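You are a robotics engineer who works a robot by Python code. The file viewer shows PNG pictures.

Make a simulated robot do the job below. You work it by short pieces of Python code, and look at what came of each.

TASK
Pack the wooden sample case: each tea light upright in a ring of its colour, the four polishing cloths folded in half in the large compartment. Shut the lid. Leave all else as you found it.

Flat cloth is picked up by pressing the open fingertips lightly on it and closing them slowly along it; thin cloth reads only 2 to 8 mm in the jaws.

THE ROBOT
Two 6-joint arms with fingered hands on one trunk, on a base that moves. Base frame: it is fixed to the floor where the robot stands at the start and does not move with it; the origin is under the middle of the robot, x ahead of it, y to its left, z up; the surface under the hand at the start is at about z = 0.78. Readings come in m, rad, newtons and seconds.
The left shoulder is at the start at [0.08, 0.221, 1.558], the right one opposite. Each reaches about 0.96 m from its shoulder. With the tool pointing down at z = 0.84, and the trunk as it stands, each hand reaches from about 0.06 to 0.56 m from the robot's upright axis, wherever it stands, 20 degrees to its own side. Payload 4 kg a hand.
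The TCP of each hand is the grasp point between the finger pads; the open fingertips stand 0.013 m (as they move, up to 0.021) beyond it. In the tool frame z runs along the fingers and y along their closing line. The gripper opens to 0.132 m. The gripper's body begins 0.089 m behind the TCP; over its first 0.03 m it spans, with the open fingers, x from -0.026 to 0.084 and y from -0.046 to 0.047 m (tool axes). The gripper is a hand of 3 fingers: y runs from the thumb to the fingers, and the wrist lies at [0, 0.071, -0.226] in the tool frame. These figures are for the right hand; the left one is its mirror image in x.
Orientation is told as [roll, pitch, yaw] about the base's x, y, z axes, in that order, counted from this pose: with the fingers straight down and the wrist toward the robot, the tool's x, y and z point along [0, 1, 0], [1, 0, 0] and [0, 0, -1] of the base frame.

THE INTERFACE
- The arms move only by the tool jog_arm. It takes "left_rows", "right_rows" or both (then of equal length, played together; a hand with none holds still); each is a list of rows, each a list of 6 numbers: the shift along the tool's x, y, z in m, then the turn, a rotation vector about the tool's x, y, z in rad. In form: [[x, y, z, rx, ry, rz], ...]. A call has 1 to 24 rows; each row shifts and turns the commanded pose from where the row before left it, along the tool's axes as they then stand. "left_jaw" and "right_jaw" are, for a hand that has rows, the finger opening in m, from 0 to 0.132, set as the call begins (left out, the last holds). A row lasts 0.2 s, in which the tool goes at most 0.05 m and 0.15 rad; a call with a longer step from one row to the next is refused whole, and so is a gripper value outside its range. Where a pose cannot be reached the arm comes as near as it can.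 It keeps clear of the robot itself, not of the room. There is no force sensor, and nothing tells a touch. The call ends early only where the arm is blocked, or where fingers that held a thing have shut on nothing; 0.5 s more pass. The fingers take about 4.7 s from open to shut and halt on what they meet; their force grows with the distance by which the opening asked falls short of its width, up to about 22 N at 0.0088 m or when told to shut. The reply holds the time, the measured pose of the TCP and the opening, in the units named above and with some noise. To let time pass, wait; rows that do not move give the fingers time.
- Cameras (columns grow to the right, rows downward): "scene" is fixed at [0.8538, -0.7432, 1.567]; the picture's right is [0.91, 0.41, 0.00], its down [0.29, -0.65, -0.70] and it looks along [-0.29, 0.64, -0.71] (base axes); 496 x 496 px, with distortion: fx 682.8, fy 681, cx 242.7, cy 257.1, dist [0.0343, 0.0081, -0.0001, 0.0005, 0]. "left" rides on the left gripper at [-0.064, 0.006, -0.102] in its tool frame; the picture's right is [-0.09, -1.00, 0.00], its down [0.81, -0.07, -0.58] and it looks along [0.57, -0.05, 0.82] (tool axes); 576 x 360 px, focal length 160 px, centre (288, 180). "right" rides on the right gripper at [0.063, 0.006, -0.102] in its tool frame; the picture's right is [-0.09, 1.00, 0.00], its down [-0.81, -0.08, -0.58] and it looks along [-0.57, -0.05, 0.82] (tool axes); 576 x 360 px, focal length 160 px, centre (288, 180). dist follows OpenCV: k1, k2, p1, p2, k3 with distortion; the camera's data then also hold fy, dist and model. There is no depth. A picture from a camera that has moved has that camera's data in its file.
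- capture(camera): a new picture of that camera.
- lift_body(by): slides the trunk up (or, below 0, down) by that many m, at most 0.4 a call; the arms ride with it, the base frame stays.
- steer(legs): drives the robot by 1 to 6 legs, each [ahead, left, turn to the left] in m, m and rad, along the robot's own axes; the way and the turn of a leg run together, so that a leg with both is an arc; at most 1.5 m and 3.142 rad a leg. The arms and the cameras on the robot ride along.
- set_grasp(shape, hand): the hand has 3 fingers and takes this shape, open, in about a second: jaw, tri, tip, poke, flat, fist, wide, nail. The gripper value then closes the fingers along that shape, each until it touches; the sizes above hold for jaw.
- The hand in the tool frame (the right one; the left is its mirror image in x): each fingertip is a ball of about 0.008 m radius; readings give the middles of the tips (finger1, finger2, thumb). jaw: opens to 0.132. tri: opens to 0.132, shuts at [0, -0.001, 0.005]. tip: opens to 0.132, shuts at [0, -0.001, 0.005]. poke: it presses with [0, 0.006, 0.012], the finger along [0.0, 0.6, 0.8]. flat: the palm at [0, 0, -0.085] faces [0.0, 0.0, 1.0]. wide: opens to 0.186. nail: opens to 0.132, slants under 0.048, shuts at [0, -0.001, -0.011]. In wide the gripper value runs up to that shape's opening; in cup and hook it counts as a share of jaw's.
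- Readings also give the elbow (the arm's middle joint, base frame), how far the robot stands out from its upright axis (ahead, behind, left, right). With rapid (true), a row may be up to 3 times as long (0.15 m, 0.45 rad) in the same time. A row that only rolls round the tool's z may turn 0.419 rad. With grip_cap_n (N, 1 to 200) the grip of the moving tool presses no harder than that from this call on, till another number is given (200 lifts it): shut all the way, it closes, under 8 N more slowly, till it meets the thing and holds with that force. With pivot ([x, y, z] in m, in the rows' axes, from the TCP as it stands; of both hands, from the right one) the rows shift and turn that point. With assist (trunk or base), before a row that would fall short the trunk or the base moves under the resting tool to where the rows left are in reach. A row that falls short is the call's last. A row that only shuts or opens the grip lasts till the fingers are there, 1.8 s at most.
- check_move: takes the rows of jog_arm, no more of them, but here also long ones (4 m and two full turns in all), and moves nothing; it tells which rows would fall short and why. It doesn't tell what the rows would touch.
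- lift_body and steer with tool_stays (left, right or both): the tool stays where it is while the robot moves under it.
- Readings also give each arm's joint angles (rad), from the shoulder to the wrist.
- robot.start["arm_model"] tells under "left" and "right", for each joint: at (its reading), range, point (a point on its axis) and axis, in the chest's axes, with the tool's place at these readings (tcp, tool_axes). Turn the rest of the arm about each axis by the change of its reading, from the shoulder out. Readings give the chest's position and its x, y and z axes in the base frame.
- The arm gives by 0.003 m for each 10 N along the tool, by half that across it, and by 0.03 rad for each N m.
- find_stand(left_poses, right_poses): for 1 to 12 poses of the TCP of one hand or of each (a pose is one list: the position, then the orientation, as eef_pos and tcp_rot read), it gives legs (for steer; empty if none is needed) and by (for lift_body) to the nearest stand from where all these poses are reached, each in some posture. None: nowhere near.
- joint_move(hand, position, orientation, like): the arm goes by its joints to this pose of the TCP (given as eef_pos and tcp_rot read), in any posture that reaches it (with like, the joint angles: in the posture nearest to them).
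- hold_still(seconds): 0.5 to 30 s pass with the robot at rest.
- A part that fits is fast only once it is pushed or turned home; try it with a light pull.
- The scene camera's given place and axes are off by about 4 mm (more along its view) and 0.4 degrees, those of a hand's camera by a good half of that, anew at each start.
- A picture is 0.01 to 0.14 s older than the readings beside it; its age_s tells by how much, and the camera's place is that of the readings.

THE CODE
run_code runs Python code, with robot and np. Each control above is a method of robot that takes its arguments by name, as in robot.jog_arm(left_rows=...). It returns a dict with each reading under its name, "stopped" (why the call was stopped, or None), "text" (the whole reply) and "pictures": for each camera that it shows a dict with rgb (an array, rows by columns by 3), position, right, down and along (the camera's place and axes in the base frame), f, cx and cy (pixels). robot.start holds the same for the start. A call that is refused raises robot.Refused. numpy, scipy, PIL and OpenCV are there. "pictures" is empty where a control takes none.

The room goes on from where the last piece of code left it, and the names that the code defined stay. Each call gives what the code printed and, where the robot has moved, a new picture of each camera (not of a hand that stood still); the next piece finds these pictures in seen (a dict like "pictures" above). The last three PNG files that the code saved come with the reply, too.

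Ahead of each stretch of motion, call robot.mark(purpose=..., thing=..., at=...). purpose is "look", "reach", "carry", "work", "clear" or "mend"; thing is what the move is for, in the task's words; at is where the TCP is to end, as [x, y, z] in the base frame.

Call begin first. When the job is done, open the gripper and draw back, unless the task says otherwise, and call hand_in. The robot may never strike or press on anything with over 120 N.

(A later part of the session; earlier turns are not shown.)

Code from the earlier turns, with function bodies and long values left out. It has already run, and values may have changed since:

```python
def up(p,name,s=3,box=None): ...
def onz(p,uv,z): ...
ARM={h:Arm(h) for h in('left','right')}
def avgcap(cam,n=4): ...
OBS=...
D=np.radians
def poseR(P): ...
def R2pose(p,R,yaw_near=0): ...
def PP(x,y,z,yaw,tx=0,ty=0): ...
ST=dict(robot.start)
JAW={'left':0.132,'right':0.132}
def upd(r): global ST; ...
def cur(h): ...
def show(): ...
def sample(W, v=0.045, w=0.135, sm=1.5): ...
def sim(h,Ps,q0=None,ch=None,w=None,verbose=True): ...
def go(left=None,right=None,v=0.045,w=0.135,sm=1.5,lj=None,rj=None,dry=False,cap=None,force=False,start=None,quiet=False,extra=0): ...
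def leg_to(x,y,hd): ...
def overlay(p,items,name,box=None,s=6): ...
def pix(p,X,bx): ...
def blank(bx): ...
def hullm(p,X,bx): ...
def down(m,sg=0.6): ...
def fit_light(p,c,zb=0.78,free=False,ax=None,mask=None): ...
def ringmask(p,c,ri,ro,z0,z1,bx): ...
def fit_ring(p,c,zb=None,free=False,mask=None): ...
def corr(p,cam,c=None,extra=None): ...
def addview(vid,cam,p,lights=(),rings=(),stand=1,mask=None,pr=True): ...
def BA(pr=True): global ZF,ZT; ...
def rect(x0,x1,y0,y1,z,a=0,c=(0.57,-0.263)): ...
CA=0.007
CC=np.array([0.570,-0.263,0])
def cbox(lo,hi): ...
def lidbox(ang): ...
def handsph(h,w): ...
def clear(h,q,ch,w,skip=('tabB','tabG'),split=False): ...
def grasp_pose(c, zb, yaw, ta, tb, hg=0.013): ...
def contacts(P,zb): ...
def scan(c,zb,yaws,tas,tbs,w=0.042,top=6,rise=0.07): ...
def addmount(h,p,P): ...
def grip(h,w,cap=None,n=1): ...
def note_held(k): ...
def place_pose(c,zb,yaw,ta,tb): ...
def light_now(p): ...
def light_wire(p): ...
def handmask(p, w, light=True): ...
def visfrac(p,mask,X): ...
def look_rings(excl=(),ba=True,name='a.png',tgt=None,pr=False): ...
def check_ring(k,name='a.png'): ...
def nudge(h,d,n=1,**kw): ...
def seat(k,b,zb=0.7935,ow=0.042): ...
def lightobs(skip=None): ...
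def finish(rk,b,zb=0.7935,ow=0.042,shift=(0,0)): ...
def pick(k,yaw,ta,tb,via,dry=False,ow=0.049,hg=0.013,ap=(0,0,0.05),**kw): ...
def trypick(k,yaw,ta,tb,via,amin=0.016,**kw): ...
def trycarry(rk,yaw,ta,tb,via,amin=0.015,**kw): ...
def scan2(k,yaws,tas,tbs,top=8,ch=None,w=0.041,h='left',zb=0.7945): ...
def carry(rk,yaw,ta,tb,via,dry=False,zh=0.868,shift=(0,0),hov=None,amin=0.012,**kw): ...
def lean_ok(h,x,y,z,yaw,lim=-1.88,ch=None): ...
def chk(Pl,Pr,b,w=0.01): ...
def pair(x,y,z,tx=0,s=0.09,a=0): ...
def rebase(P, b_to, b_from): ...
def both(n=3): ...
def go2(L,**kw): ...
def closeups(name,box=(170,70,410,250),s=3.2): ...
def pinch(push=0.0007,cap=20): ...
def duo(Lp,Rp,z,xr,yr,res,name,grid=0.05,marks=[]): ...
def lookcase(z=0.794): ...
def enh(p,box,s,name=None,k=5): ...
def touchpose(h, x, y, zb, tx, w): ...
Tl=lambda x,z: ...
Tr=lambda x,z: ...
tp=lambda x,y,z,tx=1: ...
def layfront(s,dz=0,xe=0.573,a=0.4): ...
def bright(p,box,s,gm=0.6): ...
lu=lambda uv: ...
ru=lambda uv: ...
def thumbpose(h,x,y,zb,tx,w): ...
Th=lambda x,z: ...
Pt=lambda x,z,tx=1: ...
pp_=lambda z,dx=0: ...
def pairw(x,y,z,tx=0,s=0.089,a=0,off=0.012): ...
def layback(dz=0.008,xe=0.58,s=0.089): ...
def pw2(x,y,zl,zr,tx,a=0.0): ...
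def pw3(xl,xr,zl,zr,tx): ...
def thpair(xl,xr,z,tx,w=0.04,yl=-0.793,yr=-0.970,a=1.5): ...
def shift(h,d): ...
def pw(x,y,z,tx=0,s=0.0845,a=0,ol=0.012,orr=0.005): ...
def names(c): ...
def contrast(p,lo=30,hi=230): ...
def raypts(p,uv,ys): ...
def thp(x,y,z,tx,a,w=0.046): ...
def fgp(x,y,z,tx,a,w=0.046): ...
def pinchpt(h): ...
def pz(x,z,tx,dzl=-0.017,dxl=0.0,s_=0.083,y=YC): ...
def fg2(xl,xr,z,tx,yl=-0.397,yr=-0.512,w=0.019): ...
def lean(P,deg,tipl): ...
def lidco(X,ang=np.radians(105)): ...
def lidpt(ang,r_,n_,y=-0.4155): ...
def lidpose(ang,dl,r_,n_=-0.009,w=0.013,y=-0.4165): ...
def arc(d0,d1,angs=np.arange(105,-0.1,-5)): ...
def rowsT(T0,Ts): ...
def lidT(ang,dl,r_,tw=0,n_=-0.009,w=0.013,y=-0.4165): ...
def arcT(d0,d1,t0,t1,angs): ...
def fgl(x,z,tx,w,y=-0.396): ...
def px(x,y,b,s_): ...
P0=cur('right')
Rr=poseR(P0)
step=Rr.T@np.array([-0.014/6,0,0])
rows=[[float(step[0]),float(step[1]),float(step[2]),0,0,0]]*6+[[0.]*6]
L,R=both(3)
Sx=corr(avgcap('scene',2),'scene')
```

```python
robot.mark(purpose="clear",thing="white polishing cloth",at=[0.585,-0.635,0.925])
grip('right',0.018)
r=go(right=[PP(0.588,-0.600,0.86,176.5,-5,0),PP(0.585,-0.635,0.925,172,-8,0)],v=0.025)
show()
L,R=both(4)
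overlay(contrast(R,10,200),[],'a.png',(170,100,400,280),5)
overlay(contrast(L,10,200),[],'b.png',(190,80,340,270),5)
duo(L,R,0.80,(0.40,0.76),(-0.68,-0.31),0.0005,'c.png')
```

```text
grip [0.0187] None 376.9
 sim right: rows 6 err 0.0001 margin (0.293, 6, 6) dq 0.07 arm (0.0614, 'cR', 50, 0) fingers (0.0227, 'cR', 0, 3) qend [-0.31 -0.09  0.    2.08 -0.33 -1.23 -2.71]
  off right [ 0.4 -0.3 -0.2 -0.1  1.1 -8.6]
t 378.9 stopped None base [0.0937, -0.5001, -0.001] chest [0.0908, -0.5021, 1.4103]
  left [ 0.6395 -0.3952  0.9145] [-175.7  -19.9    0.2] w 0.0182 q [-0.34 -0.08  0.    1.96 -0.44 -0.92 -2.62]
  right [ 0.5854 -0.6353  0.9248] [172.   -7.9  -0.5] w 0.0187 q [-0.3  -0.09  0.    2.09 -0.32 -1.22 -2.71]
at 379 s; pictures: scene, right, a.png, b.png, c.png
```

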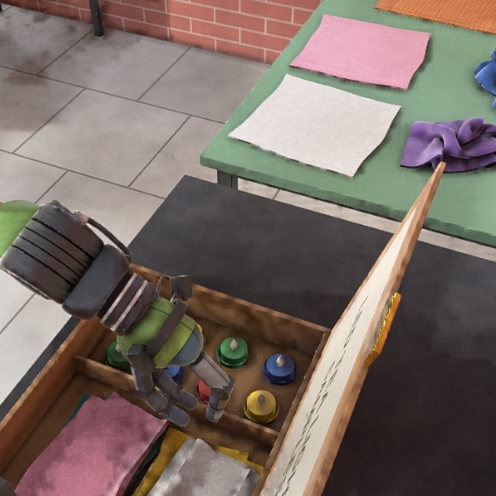

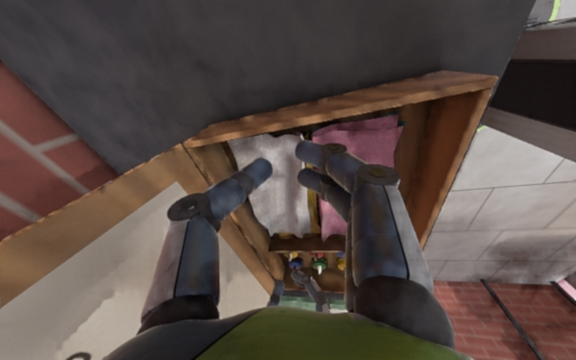

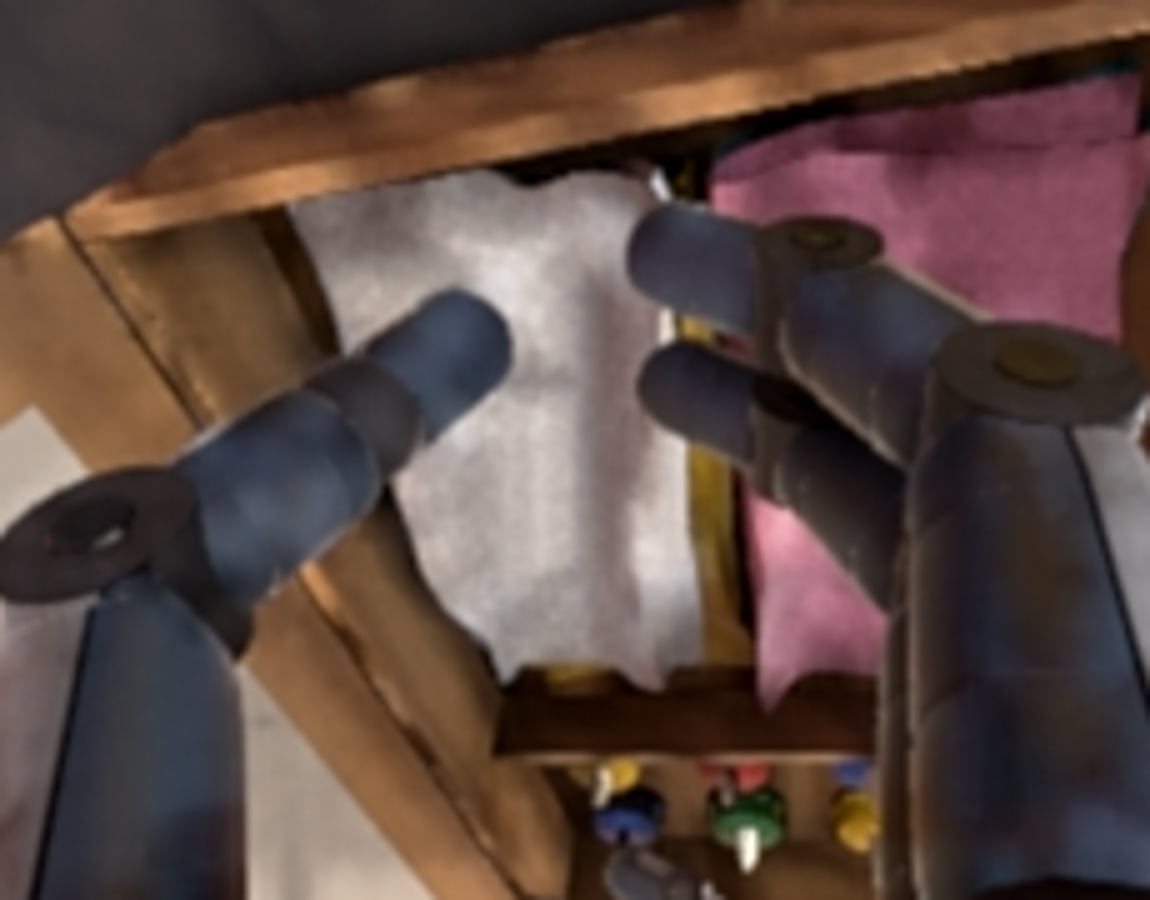

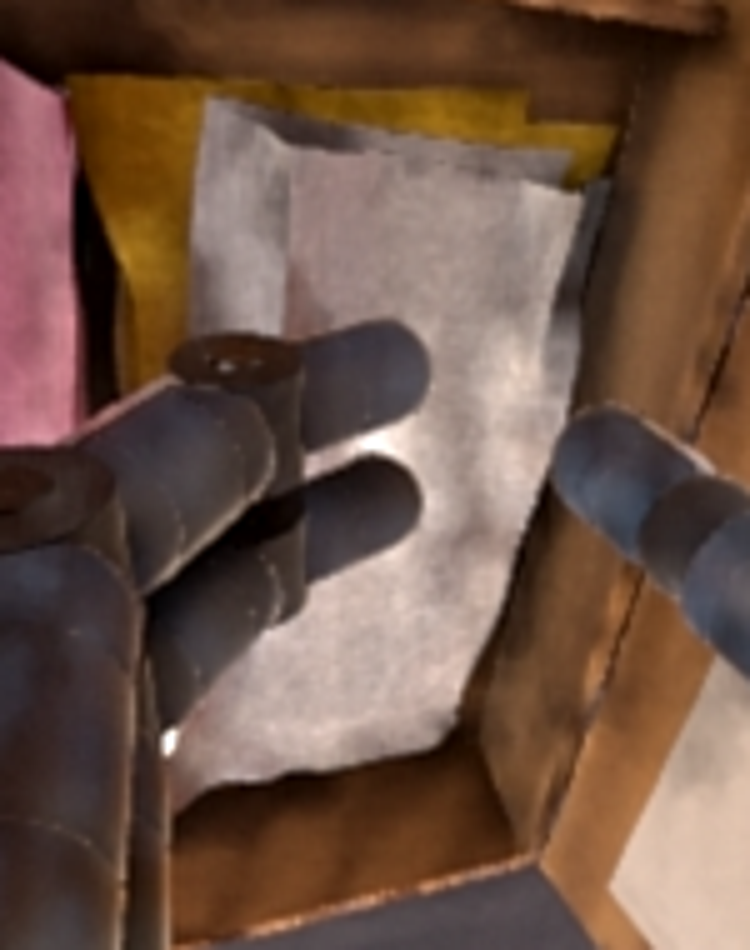

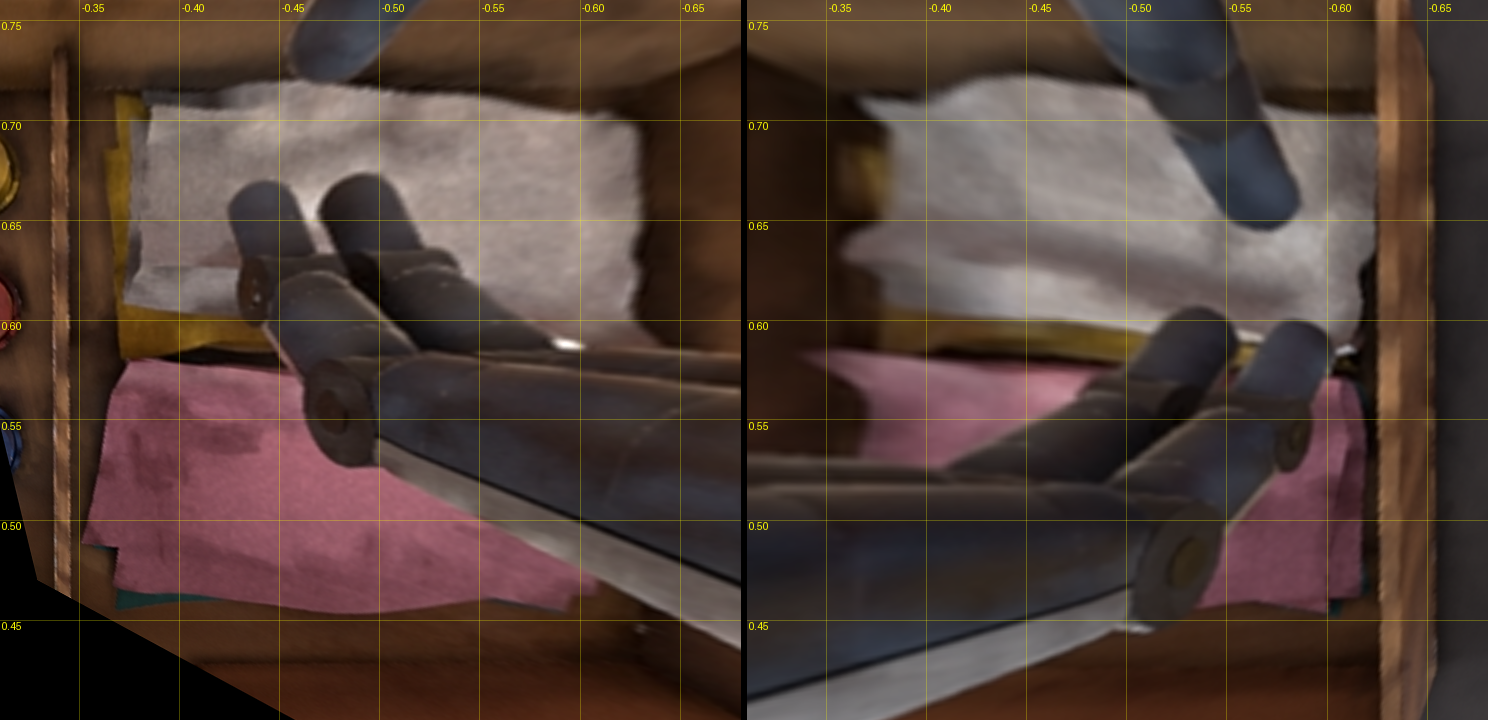

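```python
print(leg_to(-0.02,-0.47,0))
T=lidT(105,-14,0.325,0);print(T[0],np.degrees(R2pose(T[0],T[1],D(-180))[3:]))
for a,T in zip([105,90,70,50,30,10,0],arcT(-14,22,0,15,[105,90,70,50,30,10,0])): print(a,T[0].round(4),np.degrees(R2pose(T[0],T[1],D(-180))[3:]).round(1))
print(CA,CC)
```

```text
[-0.1137150405250001, 0.030043147491665756, 0.001]
[ 0.8191 -0.4148  1.172 ] [-179.6    1.    -0. ]
105 [ 0.8191 -0.4148  1.172 ] [-179.6    1.    -0. ]
90 [ 0.7336 -0.4151  1.1842] [-179.4   -8.9    2.1]
70 [ 0.6202 -0.4157  1.1656] [-180.4  -22.     5.1]
50 [ 0.5199 -0.4163  1.1094] [-182.7  -34.9    8.3]
30 [ 0.4448 -0.417   1.0223] [-186.5  -47.5   11.8]
10 [ 0.4038 -0.4176  0.9148] [-191.6  -59.7   15.6]
0 [ 0.3979 -0.4178  0.8573] [-194.6  -65.7   17.6]
0.007 [ 0.57  -0.263  0.   ]
at 379 s; pictures: none, as the robot has not moved
```

```python
def TP(T): return R2pose(T[0],T[1],D(-180))
dB=np.array([-0.02-0.0937,-0.47+0.5001,0])
ch2=(np.array(ST['chest position'])+dB,np.array(ST['chest axes']).T)
Ls=cur('left').copy();Ls[:3]+=dB;Rs=cur('right').copy();Rs[:3]+=dB
G=TP(lidT(105,-14,0.325,0))
Gpre=G.copy();Gpre[:3]+=np.array([0.004,0,0.045])
WL=[Ls,PP(0.60,-0.385,1.06,-177,-15,0),PP(0.73,-0.412,1.215,-179,-6,0),Gpre]
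WR=[Rs,PP(0.44,-0.68,0.97,165,-8,0),PP(0.41,-0.76,1.0,155,-8,0),PP(0.40,-0.78,1.0,152,-8,0)]
Ps=sample({'left':WL,'right':WR},0.045,0.135,1.5)
sl=sim('left',Ps['left'],ch=ch2,w=0.04);sr=sim('right',Ps['right'],ch=ch2,w=0.02)
lid0=OBS.pop('lid')
angs=np.arange(105,-0.1,-5)
Pa=[TP(T) for T in arcT(-14,22,0,15,angs)]
sa=sim('left',[Gpre]+Pa,q0=sl['q'],ch=ch2,w=0.013)
print(sa['Q'].round(2))
# clearance of both arms to the moving lid
for a,q in list(zip(angs,sa['Q'][1:]))[::3]:
    sv=dict(OBS);OBS.clear();OBS['lid']=lidbox(np.radians(a))
    print(a,clear('left',q,ch2,0.013,split=True),clear('right',sr['q'],ch2,0.02,split=True))
    OBS.clear();OBS.update(sv)
OBS['lid']=lid0
print(ARM['left'].rng)
```

```text
sim left: rows 12 err 0.0002 margin (0.072, 6, 9) dq 0.43 arm (0.1361, 'wall', 48, 12) fingers (0.0497, 'lid', 32, 10) qend [-0.22  1.49  0.    0.26 -0.17 -1.1  -2.88]
 sim right: rows 12 err 0.0001 margin (0.12, 6, 12) dq 0.06 arm (0.1522, 'cF', 50, 0) fingers (0.0646, 'cF', 0, 0) qend [ 0.2  -0.19  0.    2.42 -0.16 -1.43 -2.88]
 sim left: rows 22 err 0.0002 margin (0.091, 6, 3) dq 0.48 arm (0.0877, 'tabB', 50, 22) fingers (0.0049, 'cF', 16, 22) qend [-0.74 -0.47  0.    1.6  -2.53 -0.89 -0.57]
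[[-0.22  1.49  0.    0.26 -0.17 -1.1  -2.88]
 [-0.23  1.35  0.    0.44 -0.16 -1.13 -2.88]
 [-0.24  1.12  0.    0.92 -0.16 -1.32 -2.91]
 [-0.25  0.99  0.    1.2  -0.17 -1.41 -2.91]
 [-0.26  0.88  0.    1.41 -0.18 -1.46 -2.91]
 [-0.27  0.78  0.    1.6  -0.19 -1.48 -2.91]
 [-0.29  0.68  0.    1.76 -0.2  -1.49 -2.9 ]
 [-0.31  0.58  0.    1.9  -0.22 -1.48 -2.9 ]
 [-0.33  0.48  0.    2.03 -0.24 -1.44 -2.89]
 [-0.35  0.37  0.    2.14 -0.26 -1.39 -2.87]
 [-0.38  0.26  0.    2.23 -0.28 -1.32 -2.85]
 [-0.41  0.14  0.    2.3  -0.32 -1.22 -2.82]
 [-0.44  0.01  0.    2.35 -0.37 -1.09 -2.77]
 [-0.48 -0.12  0.    2.38 -0.44 -0.95 -2.69]
 [-0.52 -0.24  0.    2.38 -0.55 -0.8  -2.58]
 [-0.56 -0.34  0.    2.35 -0.71 -0.66 -2.4 ]
 [-0.6  -0.43  0.    2.3  -0.97 -0.54 -2.13]
 [-0.64 -0.5   0.    2.23 -1.32 -0.48 -1.78]
 [-0.68 -0.53  0.    2.14 -1.7  -0.49 -1.4 ]
 [-0.71 -0.55  0.    2.03 -2.   -0.56 -1.09]
 [-0.73 -0.54  0.    1.9  -2.23 -0.66 -0.86]
 [-0.74 -0.52  0.    1.76 -2.4  -0.77 -0.69]
 [-0.74 -0.47  0.    1.6  -2.53 -0.89 -0.57]]
105.0 ((0.0972, 'lid', 49), (0.0047, 'lid', 0)) ((0.379, 'lid', 48), (0.3588, 'lid', 32))
90.0 ((0.0974, 'lid', 49), (0.0051, 'lid', 16)) ((0.3257, 'lid', 48), (0.3204, 'lid', 45))
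75.0 ((0.0973, 'lid', 49), (0.0055, 'lid', 16)) ((0.2544, 'lid', 48), (0.2646, 'lid', 45))
60.0 ((0.0968, 'lid', 49), (0.0059, 'lid', 16)) ((0.1869, 'lid', 48), (0.2002, 'lid', 46))
45.0 ((0.0955, 'lid', 49), (0.0061, 'lid', 32)) ((0.1436, 'lid', 48), (0.1539, 'lid', 45))
30.0 ((0.0936, 'lid', 53), (0.0048, 'lid', 32)) ((0.1423, 'lid', 49), (0.1173, 'lid', 17))
15.0 ((0.0896, 'lid', 53), (0.0034, 'lid', 32)) ((0.1799, 'lid', 50), (0.1147, 'lid', 16))
0.0 ((0.0858, 'lid', 53), (0.0019, 'lid', 32)) ((0.2462, 'lid', 50), (0.1628, 'lid', 16))
[[-1.8675  1.8675]
 [-1.1519  2.1642]
 [ 0.      0.    ]
 [ 0.0349  2.5656]
 [-2.8623  2.8623]
 [-2.0071  2.0071]
 [-3.002   3.002 ]]
at 379 s; pictures: none, as the robot has not moved
```

```python
robot.mark(purpose="reach",thing="lid of the sample case",at=[float(x) for x in Gpre[:3]])
r=upd(robot.steer(legs=[leg_to(0.0,-0.47,0)]));show()
WL=[PP(0.61,-0.385,1.06,-177,-15,0),PP(0.735,-0.412,1.215,-178.5,-6,0),Gpre]
WR=[PP(0.45,-0.68,0.97,165,-8,0),PP(0.425,-0.76,1.0,155,-8,0),PP(0.42,-0.78,1.0,152,-8,0)]
r=go(left=WL,right=WR,lj=0.045,v=0.045)
show()
L=corr(avgcap('left',3),'left');Sx=corr(avgcap('scene',3),'scene')
tabpts=lambda a,n_:np.array([lidpt(a,0.317,n_,-0.385),lidpt(a,0.343,n_,-0.385),lidpt(a,0.343,n_,-0.446),lidpt(a,0.317,n_,-0.446)])
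edge=lambda a,n_:np.array([lidpt(a,0.316,n_,y) for y in np.linspace(-0.178,-0.655,8)])
overlay(L,[tabpts(105,0.0),tabpts(105,0.006),edge(105,0.0),edge(105,0.01)],'a.png',(170,40,410,260),4.5)
overlay(Sx,[tabpts(105,0.0),tabpts(105,0.006)],'b.png',(300,200,496,400),5)
up(Sx,'c.png',4,(0,240,340,496))
```

```text
t 380.7 stopped None base [-0.0017, -0.4688, -0.01] chest [-0.0004, -0.4722, 1.4103]
  left [ 0.5484 -0.3664  0.9142] [-175.8  -19.9    0.2] w 0.0182 q [-0.34 -0.08  0.    1.96 -0.44 -0.92 -2.62]
  right [ 0.4934 -0.6065  0.9243] [171.9  -7.8  -0.5] w 0.0187 q [-0.3  -0.1   0.    2.09 -0.32 -1.22 -2.71]
 sim left: rows 12 err 0.0001 margin (0.074, 6, 9) dq 0.33 arm (0.136, 'wall', 48, 12) fingers (0.049, 'lid', 32, 10) qend [-0.23  1.28  0.    0.71 -0.16 -1.33 -2.91]
 sim right: rows 12 err 0.0001 margin (0.12, 6, 12) dq 0.06 arm (0.155, 'cF', 50, 0) fingers (0.0638, 'cR', 0, 0) qend [ 0.2  -0.19  0.    2.43 -0.16 -1.43 -2.88]
  off left [-0.5  0.5  0.3 -1.4 -0.5  2.1]
  off right [0.3 0.3 0.1 6.  0.6 2.1]
t 384.4 stopped None base [-0.0017, -0.4688, -0.01] chest [-0.0, -0.4723, 1.4103]
  left [ 0.8226 -0.4143  1.2173] [-179.7    1.     0.1] w 0.0442 q [-0.23  1.26  0.    0.76 -0.15 -1.35 -2.92]
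  right [ 0.4203 -0.7797  1.0001] [152.3  -8.    0.1] w 0.0187 q [ 0.2  -0.2   0.    2.44 -0.16 -1.42 -2.89]
at 384 s; pictures: scene, right, left, a.png, b.png, c.png
```

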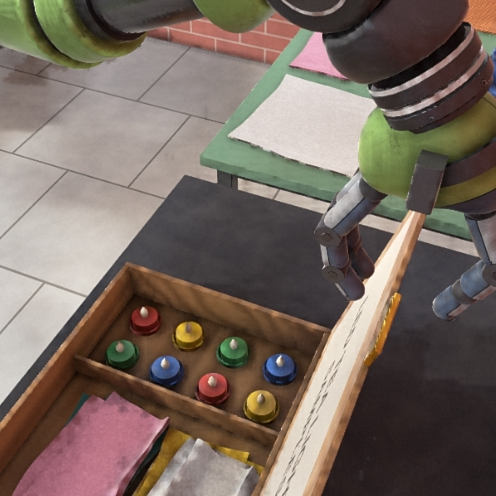

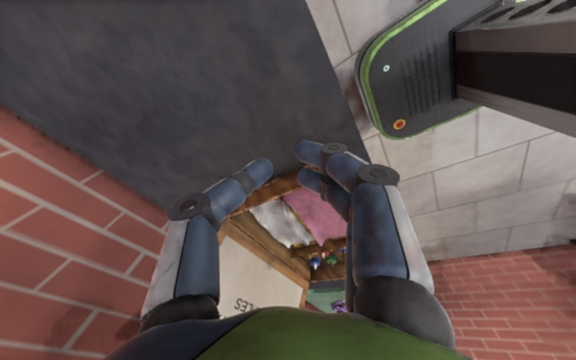

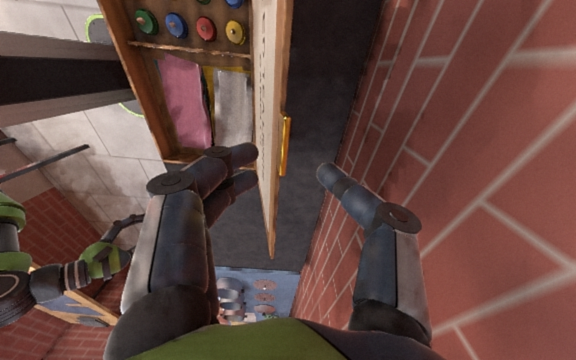

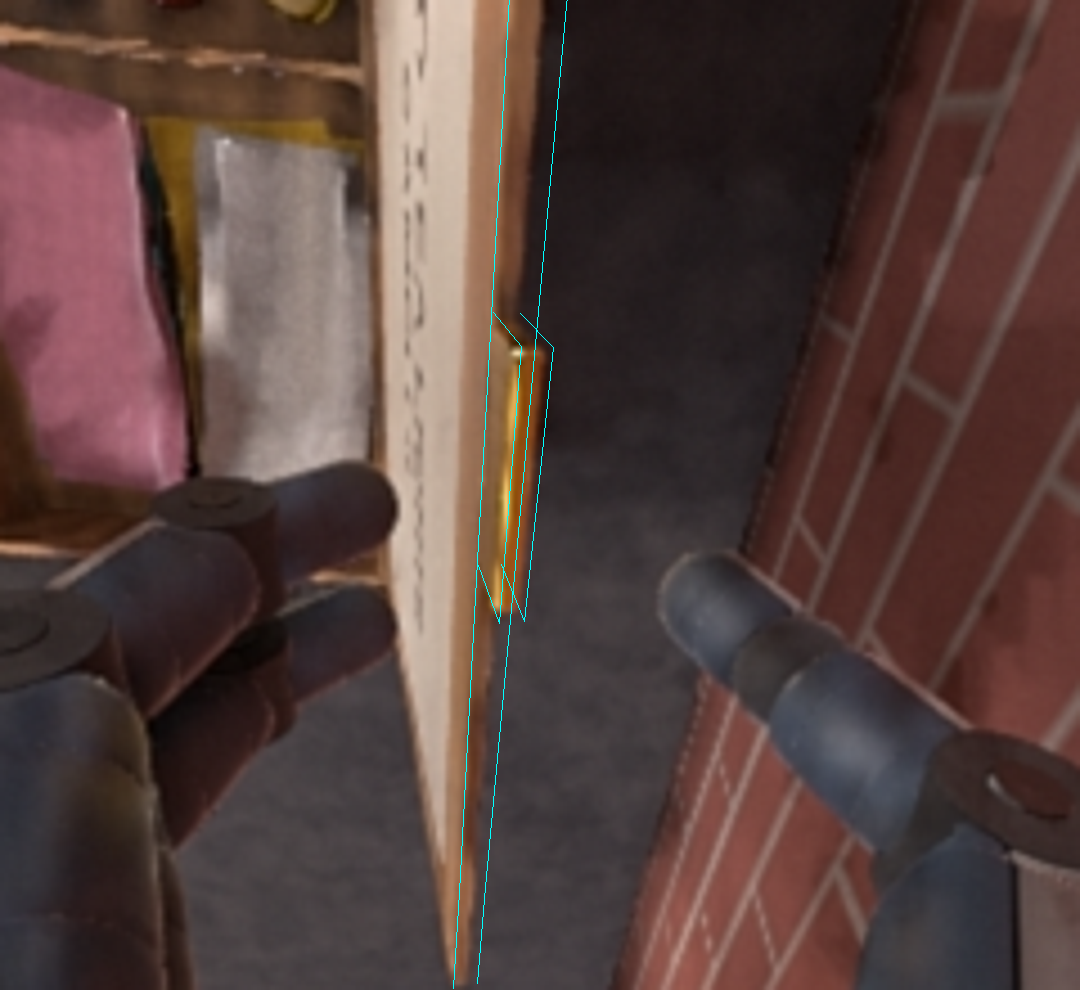

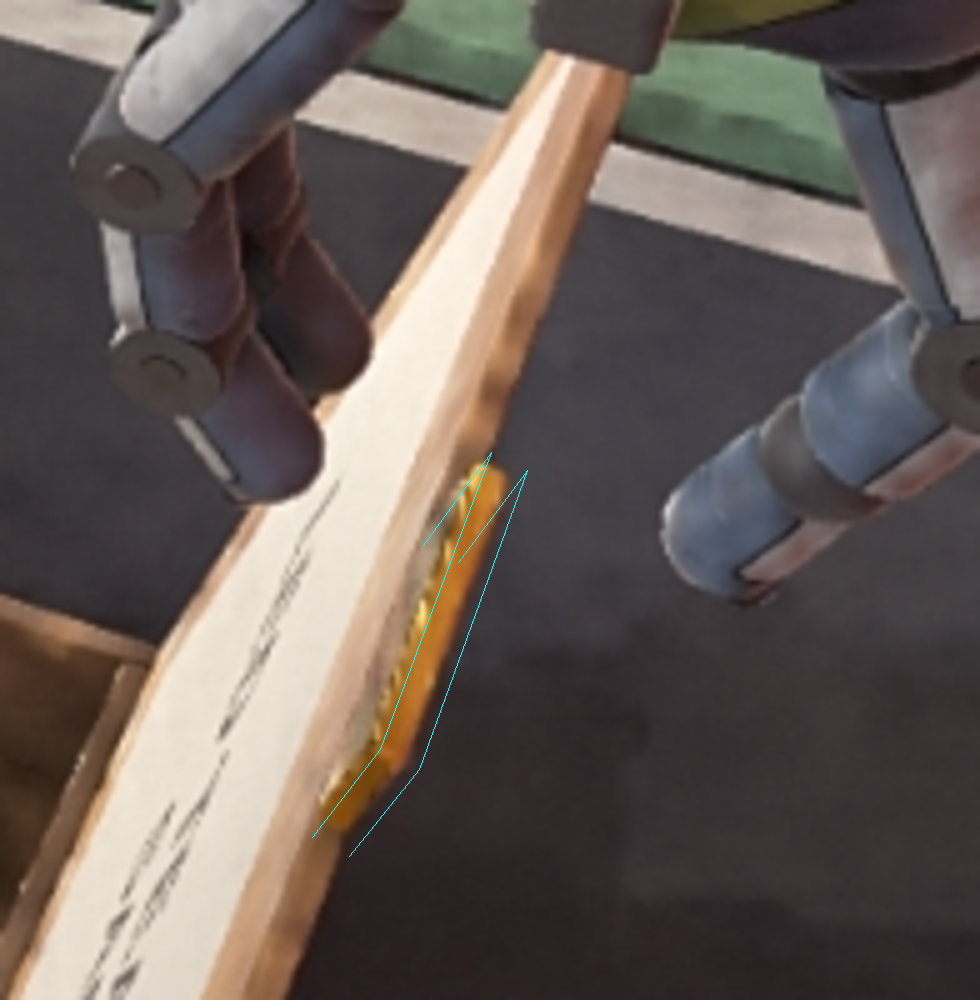

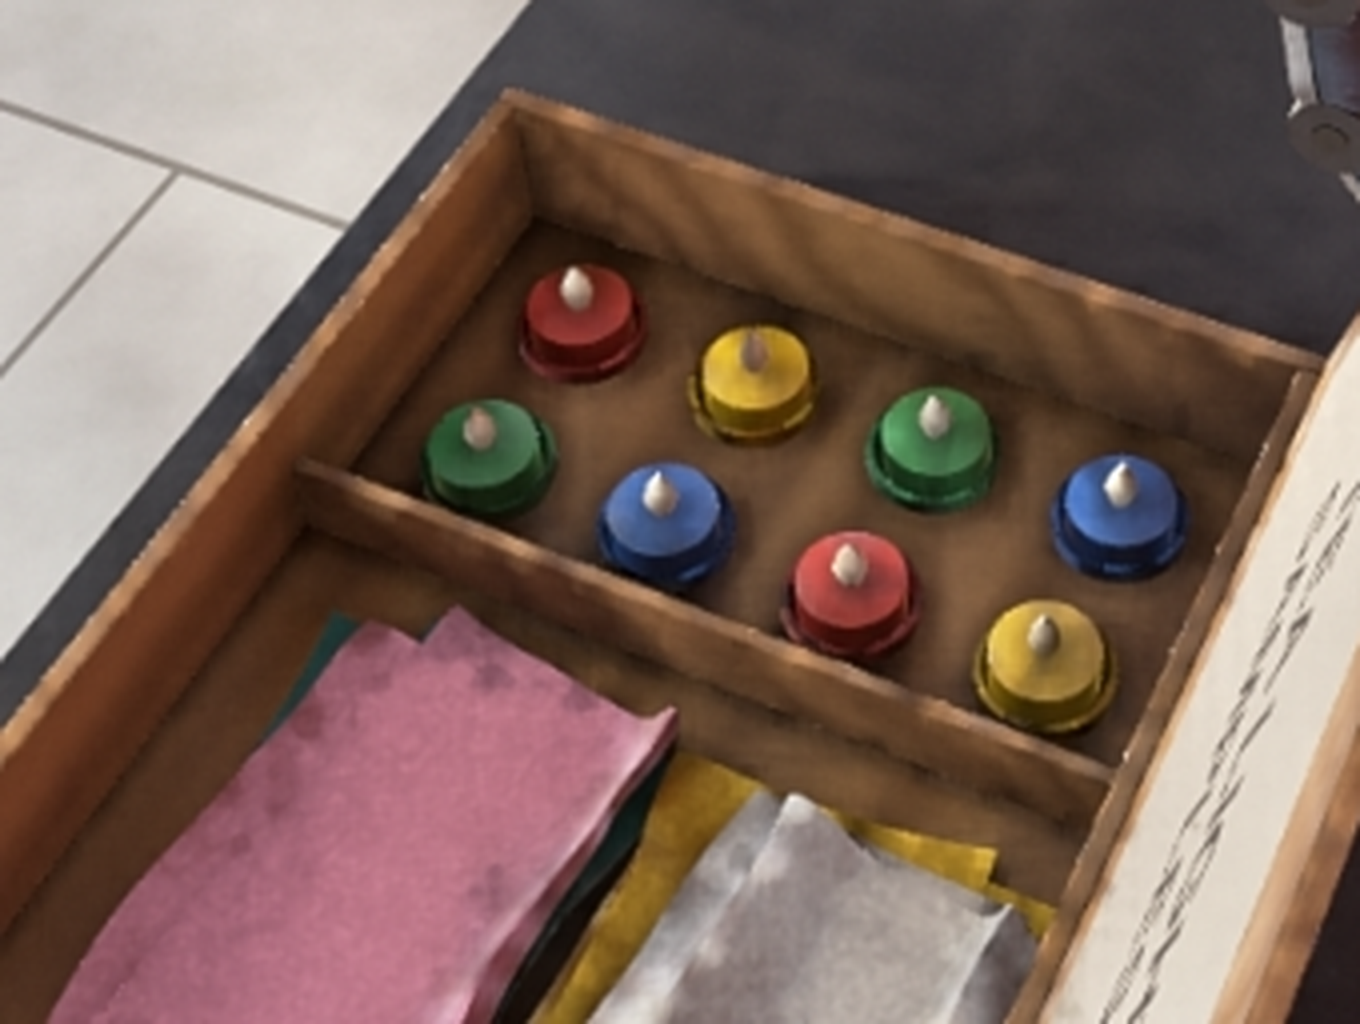

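```python
OBS.pop('lid',None)
G=TP(lidT(105,-14,0.326,0,n_=-0.012))
robot.mark(purpose="reach",thing="lid of the sample case",at=[float(x) for x in G[:3]])
Gm=G.copy();Gm[:3]+=np.array([0.005,0,0.02])
r=go(left=[Gm,G],lj=0.013,v=0.016,cap=12)
show();print(ST['left_fingertips'])
L=corr(avgcap('left',2),'left');Sx=corr(avgcap('scene',2),'scene')
overlay(L,[],'a.png',(190,60,390,240),5)
overlay(Sx,[],'b.png',(300,200,496,400),5)
```

```text
sim left: rows 5 err 0.0001 margin (0.087, 6, 1) dq 0.03 arm (0.1366, 'wall', 48, 0) fingers (0.1286, 'wall', 45, 0) qend [-0.23  1.18  0.    0.79 -0.16 -1.31 -2.91]
  off left [-0.4 -0.1  0.4 -1.4 -0.5  2.1]
t 385.7 stopped None base [-0.0017, -0.4688, -0.01] chest [-0.0, -0.4723, 1.4103]
  left [ 0.816  -0.4149  1.1741] [-179.7    1.     0.1] w 0.0117 q [-0.23  1.16  0.    0.83 -0.16 -1.33 -2.91]
  right [ 0.4203 -0.7797  1.0001] [152.3  -8.    0.1] w 0.0187 q [ 0.2  -0.2   0.    2.44 -0.16 -1.42 -2.89]
[[-0.012, 0.0147, 0.0061], [0.012, 0.0149, 0.0052], [-0.0003, -0.0149, 0.0038]]
at 386 s; pictures: scene, left, a.png, b.png
```

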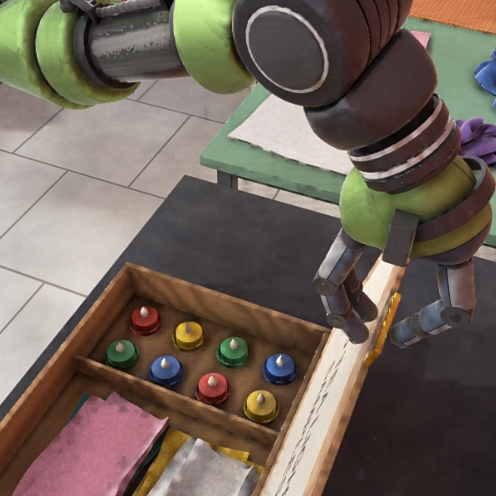

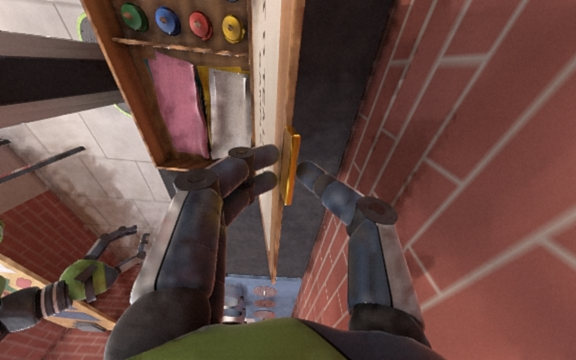

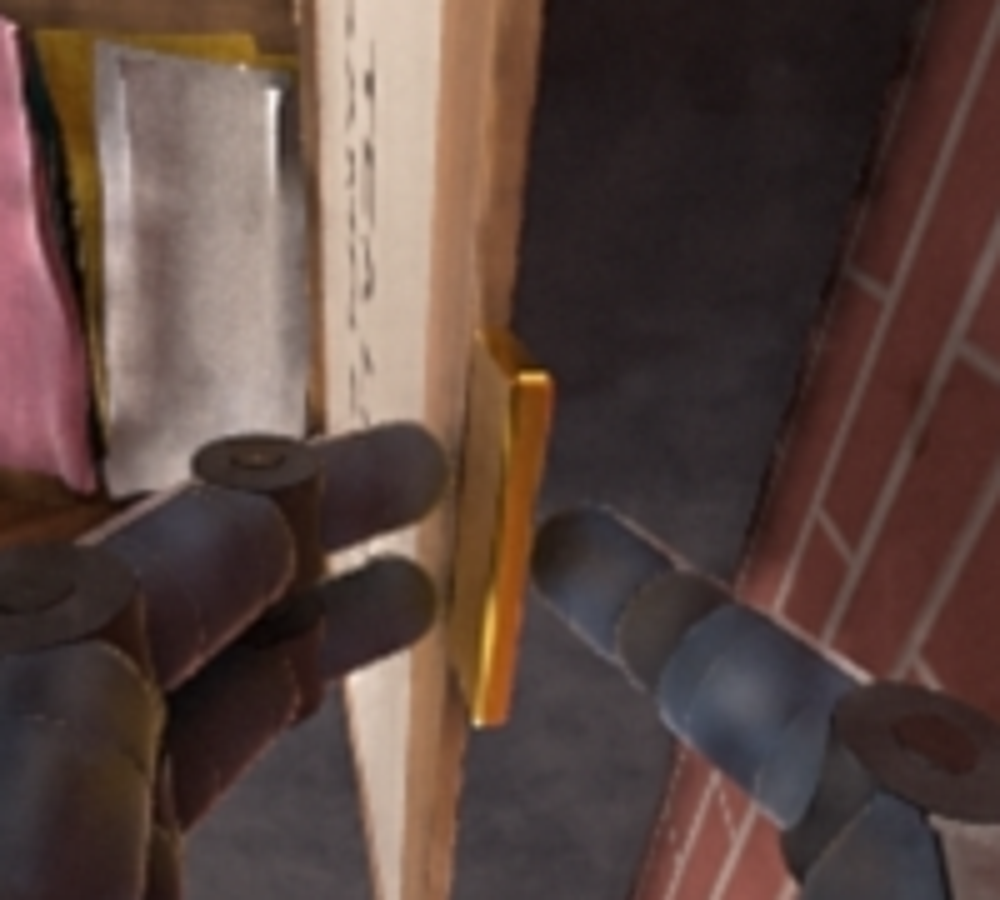

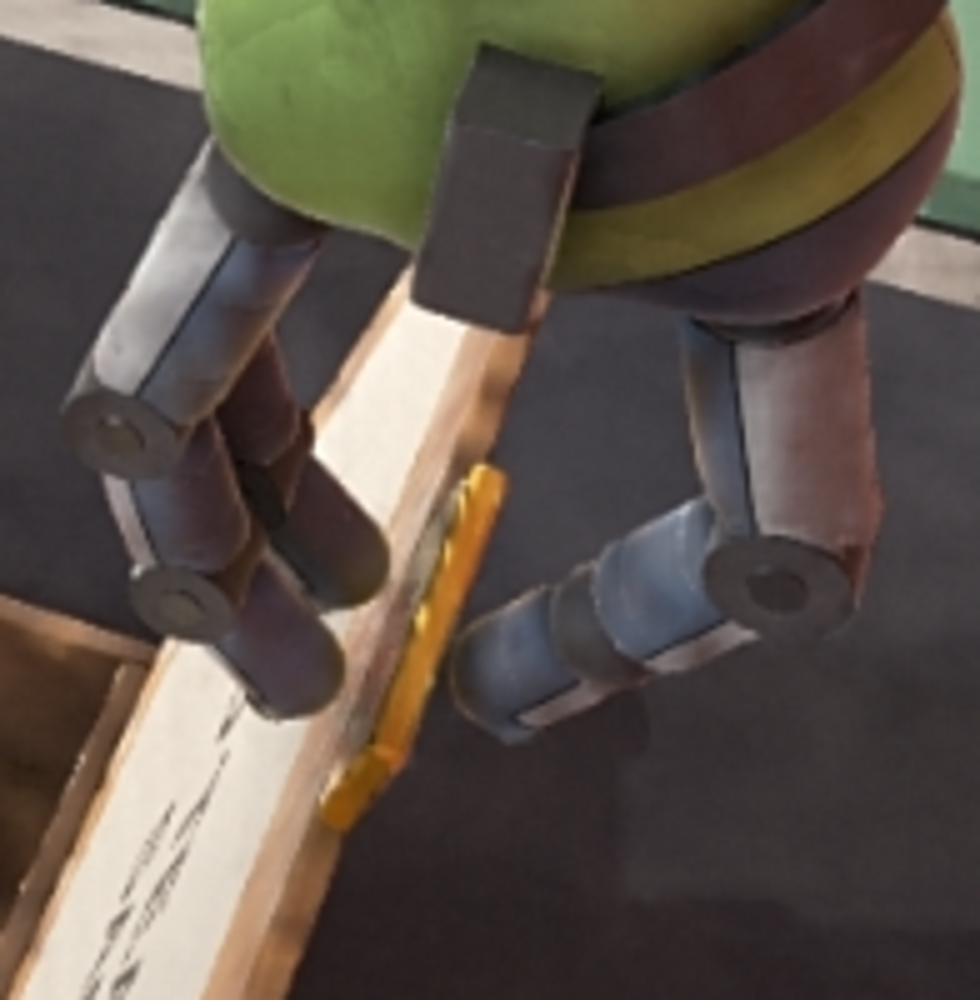

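```python
def lidP(a): 
    f=a/105
    return TP(lidT(a,22-36*f,0.331-0.005*f,15*(1-f),n_=-0.010-0.002*f))
robot.mark(purpose="work",thing="lid of the sample case",at=[float(x) for x in lidP(0)[:3]])
angs=[102,98]+list(np.arange(95,29.9,-5))
vs=[0.012,0.02]+[0.032]*(len(angs)-3)+[0.022]
r=go(left=[lidP(a) for a in angs],v=vs,w=0.1)
show();print(ST['left_fingertips'])
L,R=both(2);Sx=corr(avgcap('scene',2),'scene')
overlay(L,[tabpts(30,0.0)],'a.png',(190,60,390,240),5)
overlay(Sx,[tabpts(30,0.0),edge(30,0.0)],'b.png',(0,200,330,496),3)
overlay(R,[edge(30,0.0)],'c.png',(150,130,450,340),4)
```

```text
sim left: rows 17 err 0.0002 margin (0.086, 6, 4) dq 0.21 arm (0.1431, 'wall', 48, 0) fingers (0.1352, 'wall', 45, 0) qend [-0.66 -0.49  0.    2.34 -1.08 -0.58 -2.03]
  off left [-1.1  0.1 -0.2 -4.2  1.8 -2.8]
t 389.6 stopped None base [-0.0017, -0.4688, -0.01] chest [-0.0016, -0.4717, 1.4103]
  left [ 0.4432 -0.4169  1.0206] [-186.7  -47.4   11.7] w 0.0146 q [-0.67 -0.5   0.    2.34 -1.1  -0.59 -2.02]
  right [ 0.4193 -0.7798  1.0003] [152.3  -8.    0.1] w 0.0187 q [ 0.2  -0.2   0.    2.44 -0.16 -1.42 -2.89]
[[-0.0122, 0.0148, 0.0044], [0.012, 0.0149, 0.0052], [0.0004, -0.0158, 0.0043]]
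at 390 s; pictures: scene, left, a.png, b.png, c.png
```

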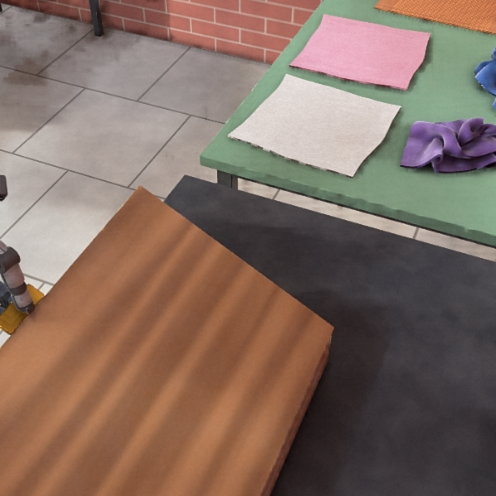

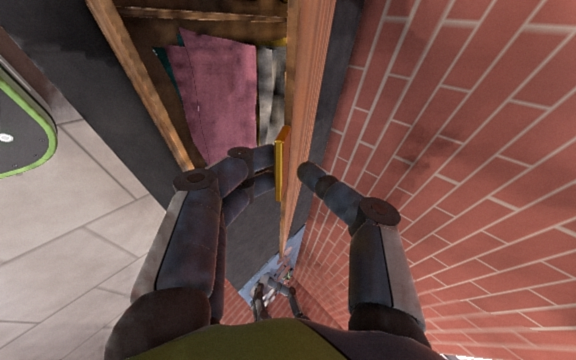

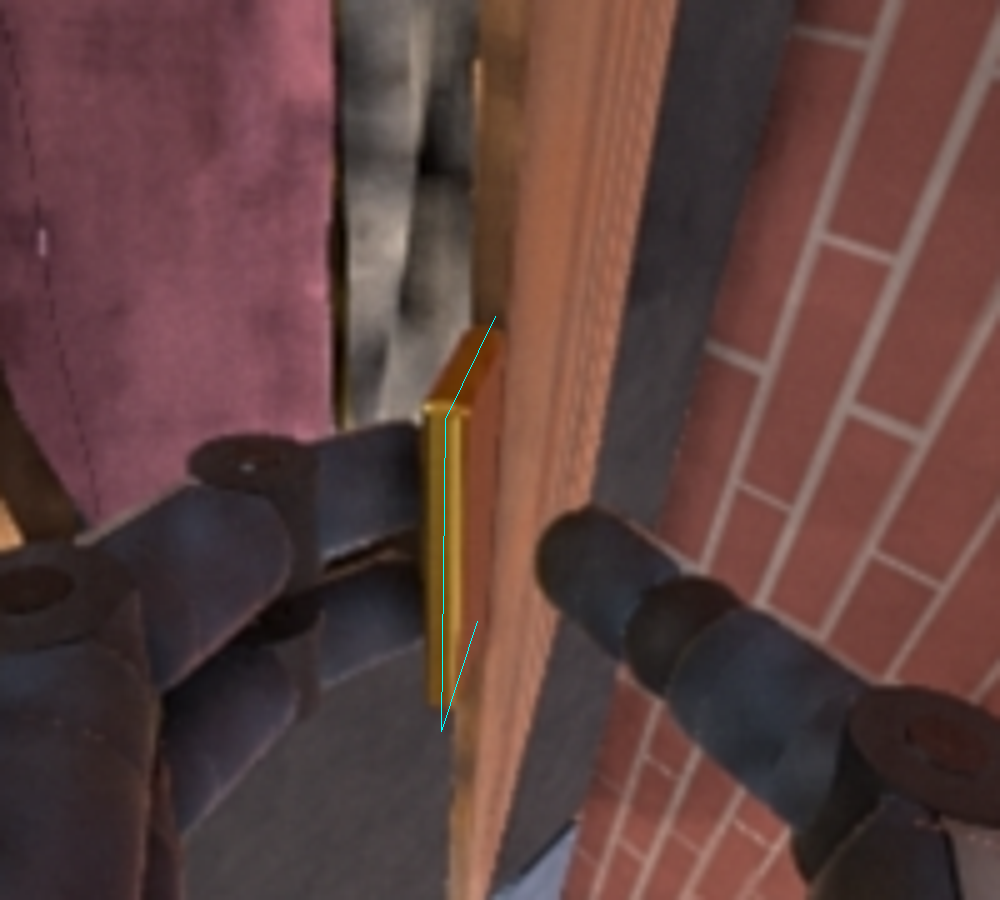

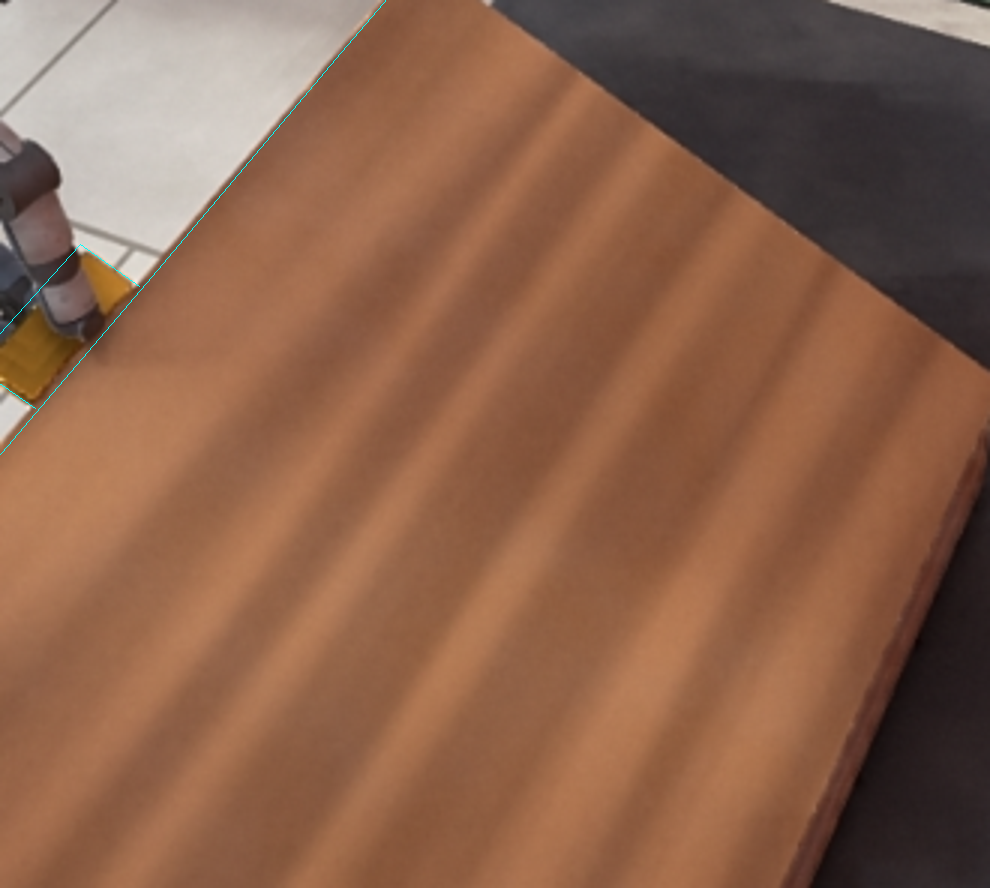

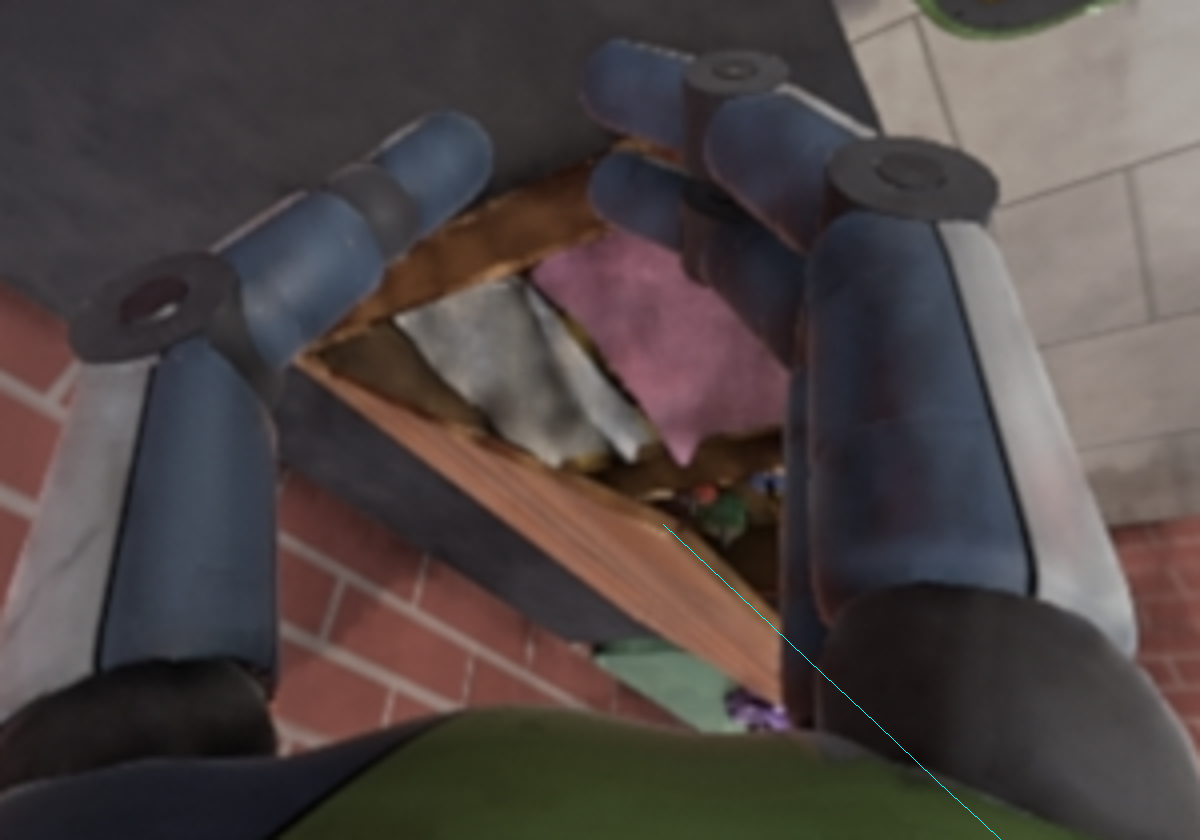

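```python
angs=[27,24,20,15,10,6,3,1,-0.6]
vs=[0.015,0.022,0.026,0.026,0.024,0.018,0.012,0.008,0.006]
r=go(left=[lidP(a) for a in angs],v=vs,w=0.1)
show();print(ST['left_fingertips'])
L,R=both(3);Sx=corr(avgcap('scene',3),'scene')
overlay(L,[tabpts(0,0.0)],'a.png',(170,20,410,260),4)
overlay(Sx,[tabpts(0,0.0),edge(0,0.0),edge(0,0.008)],'b.png',(0,230,360,496),3.5)
overlay(R,[],'c.png',(150,130,450,340),4)
```

```text
sim left: rows 13 err 0.0002 margin (0.242, 3, 1) dq 0.26 arm (0.0828, 'tabB', 50, 13) fingers (0.0037, 'cF', 16, 13) qend [-0.84 -0.5   0.    1.59 -2.46 -0.98 -0.63]
  off left [ 0.6  0.1  0.6 -1.8  1.2 -0.6]
t 392.7 stopped None base [-0.0017, -0.4688, -0.01] chest [-0.0018, -0.4718, 1.4103]
  left [ 0.3995 -0.4177  0.8535] [-194.9  -66.    17.7] w 0.0148 q [-0.84 -0.5   0.    1.59 -2.45 -0.99 -0.64]
  right [ 0.4191 -0.7799  1.0002] [152.3  -8.    0.1] w 0.0187 q [ 0.2  -0.2   0.    2.44 -0.16 -1.42 -2.89]
[[-0.0125, 0.014, 0.0045], [0.0125, 0.014, 0.0059], [0.0004, -0.0158, 0.0043]]
at 393 s; pictures: scene, left, a.png, b.png, c.png
```

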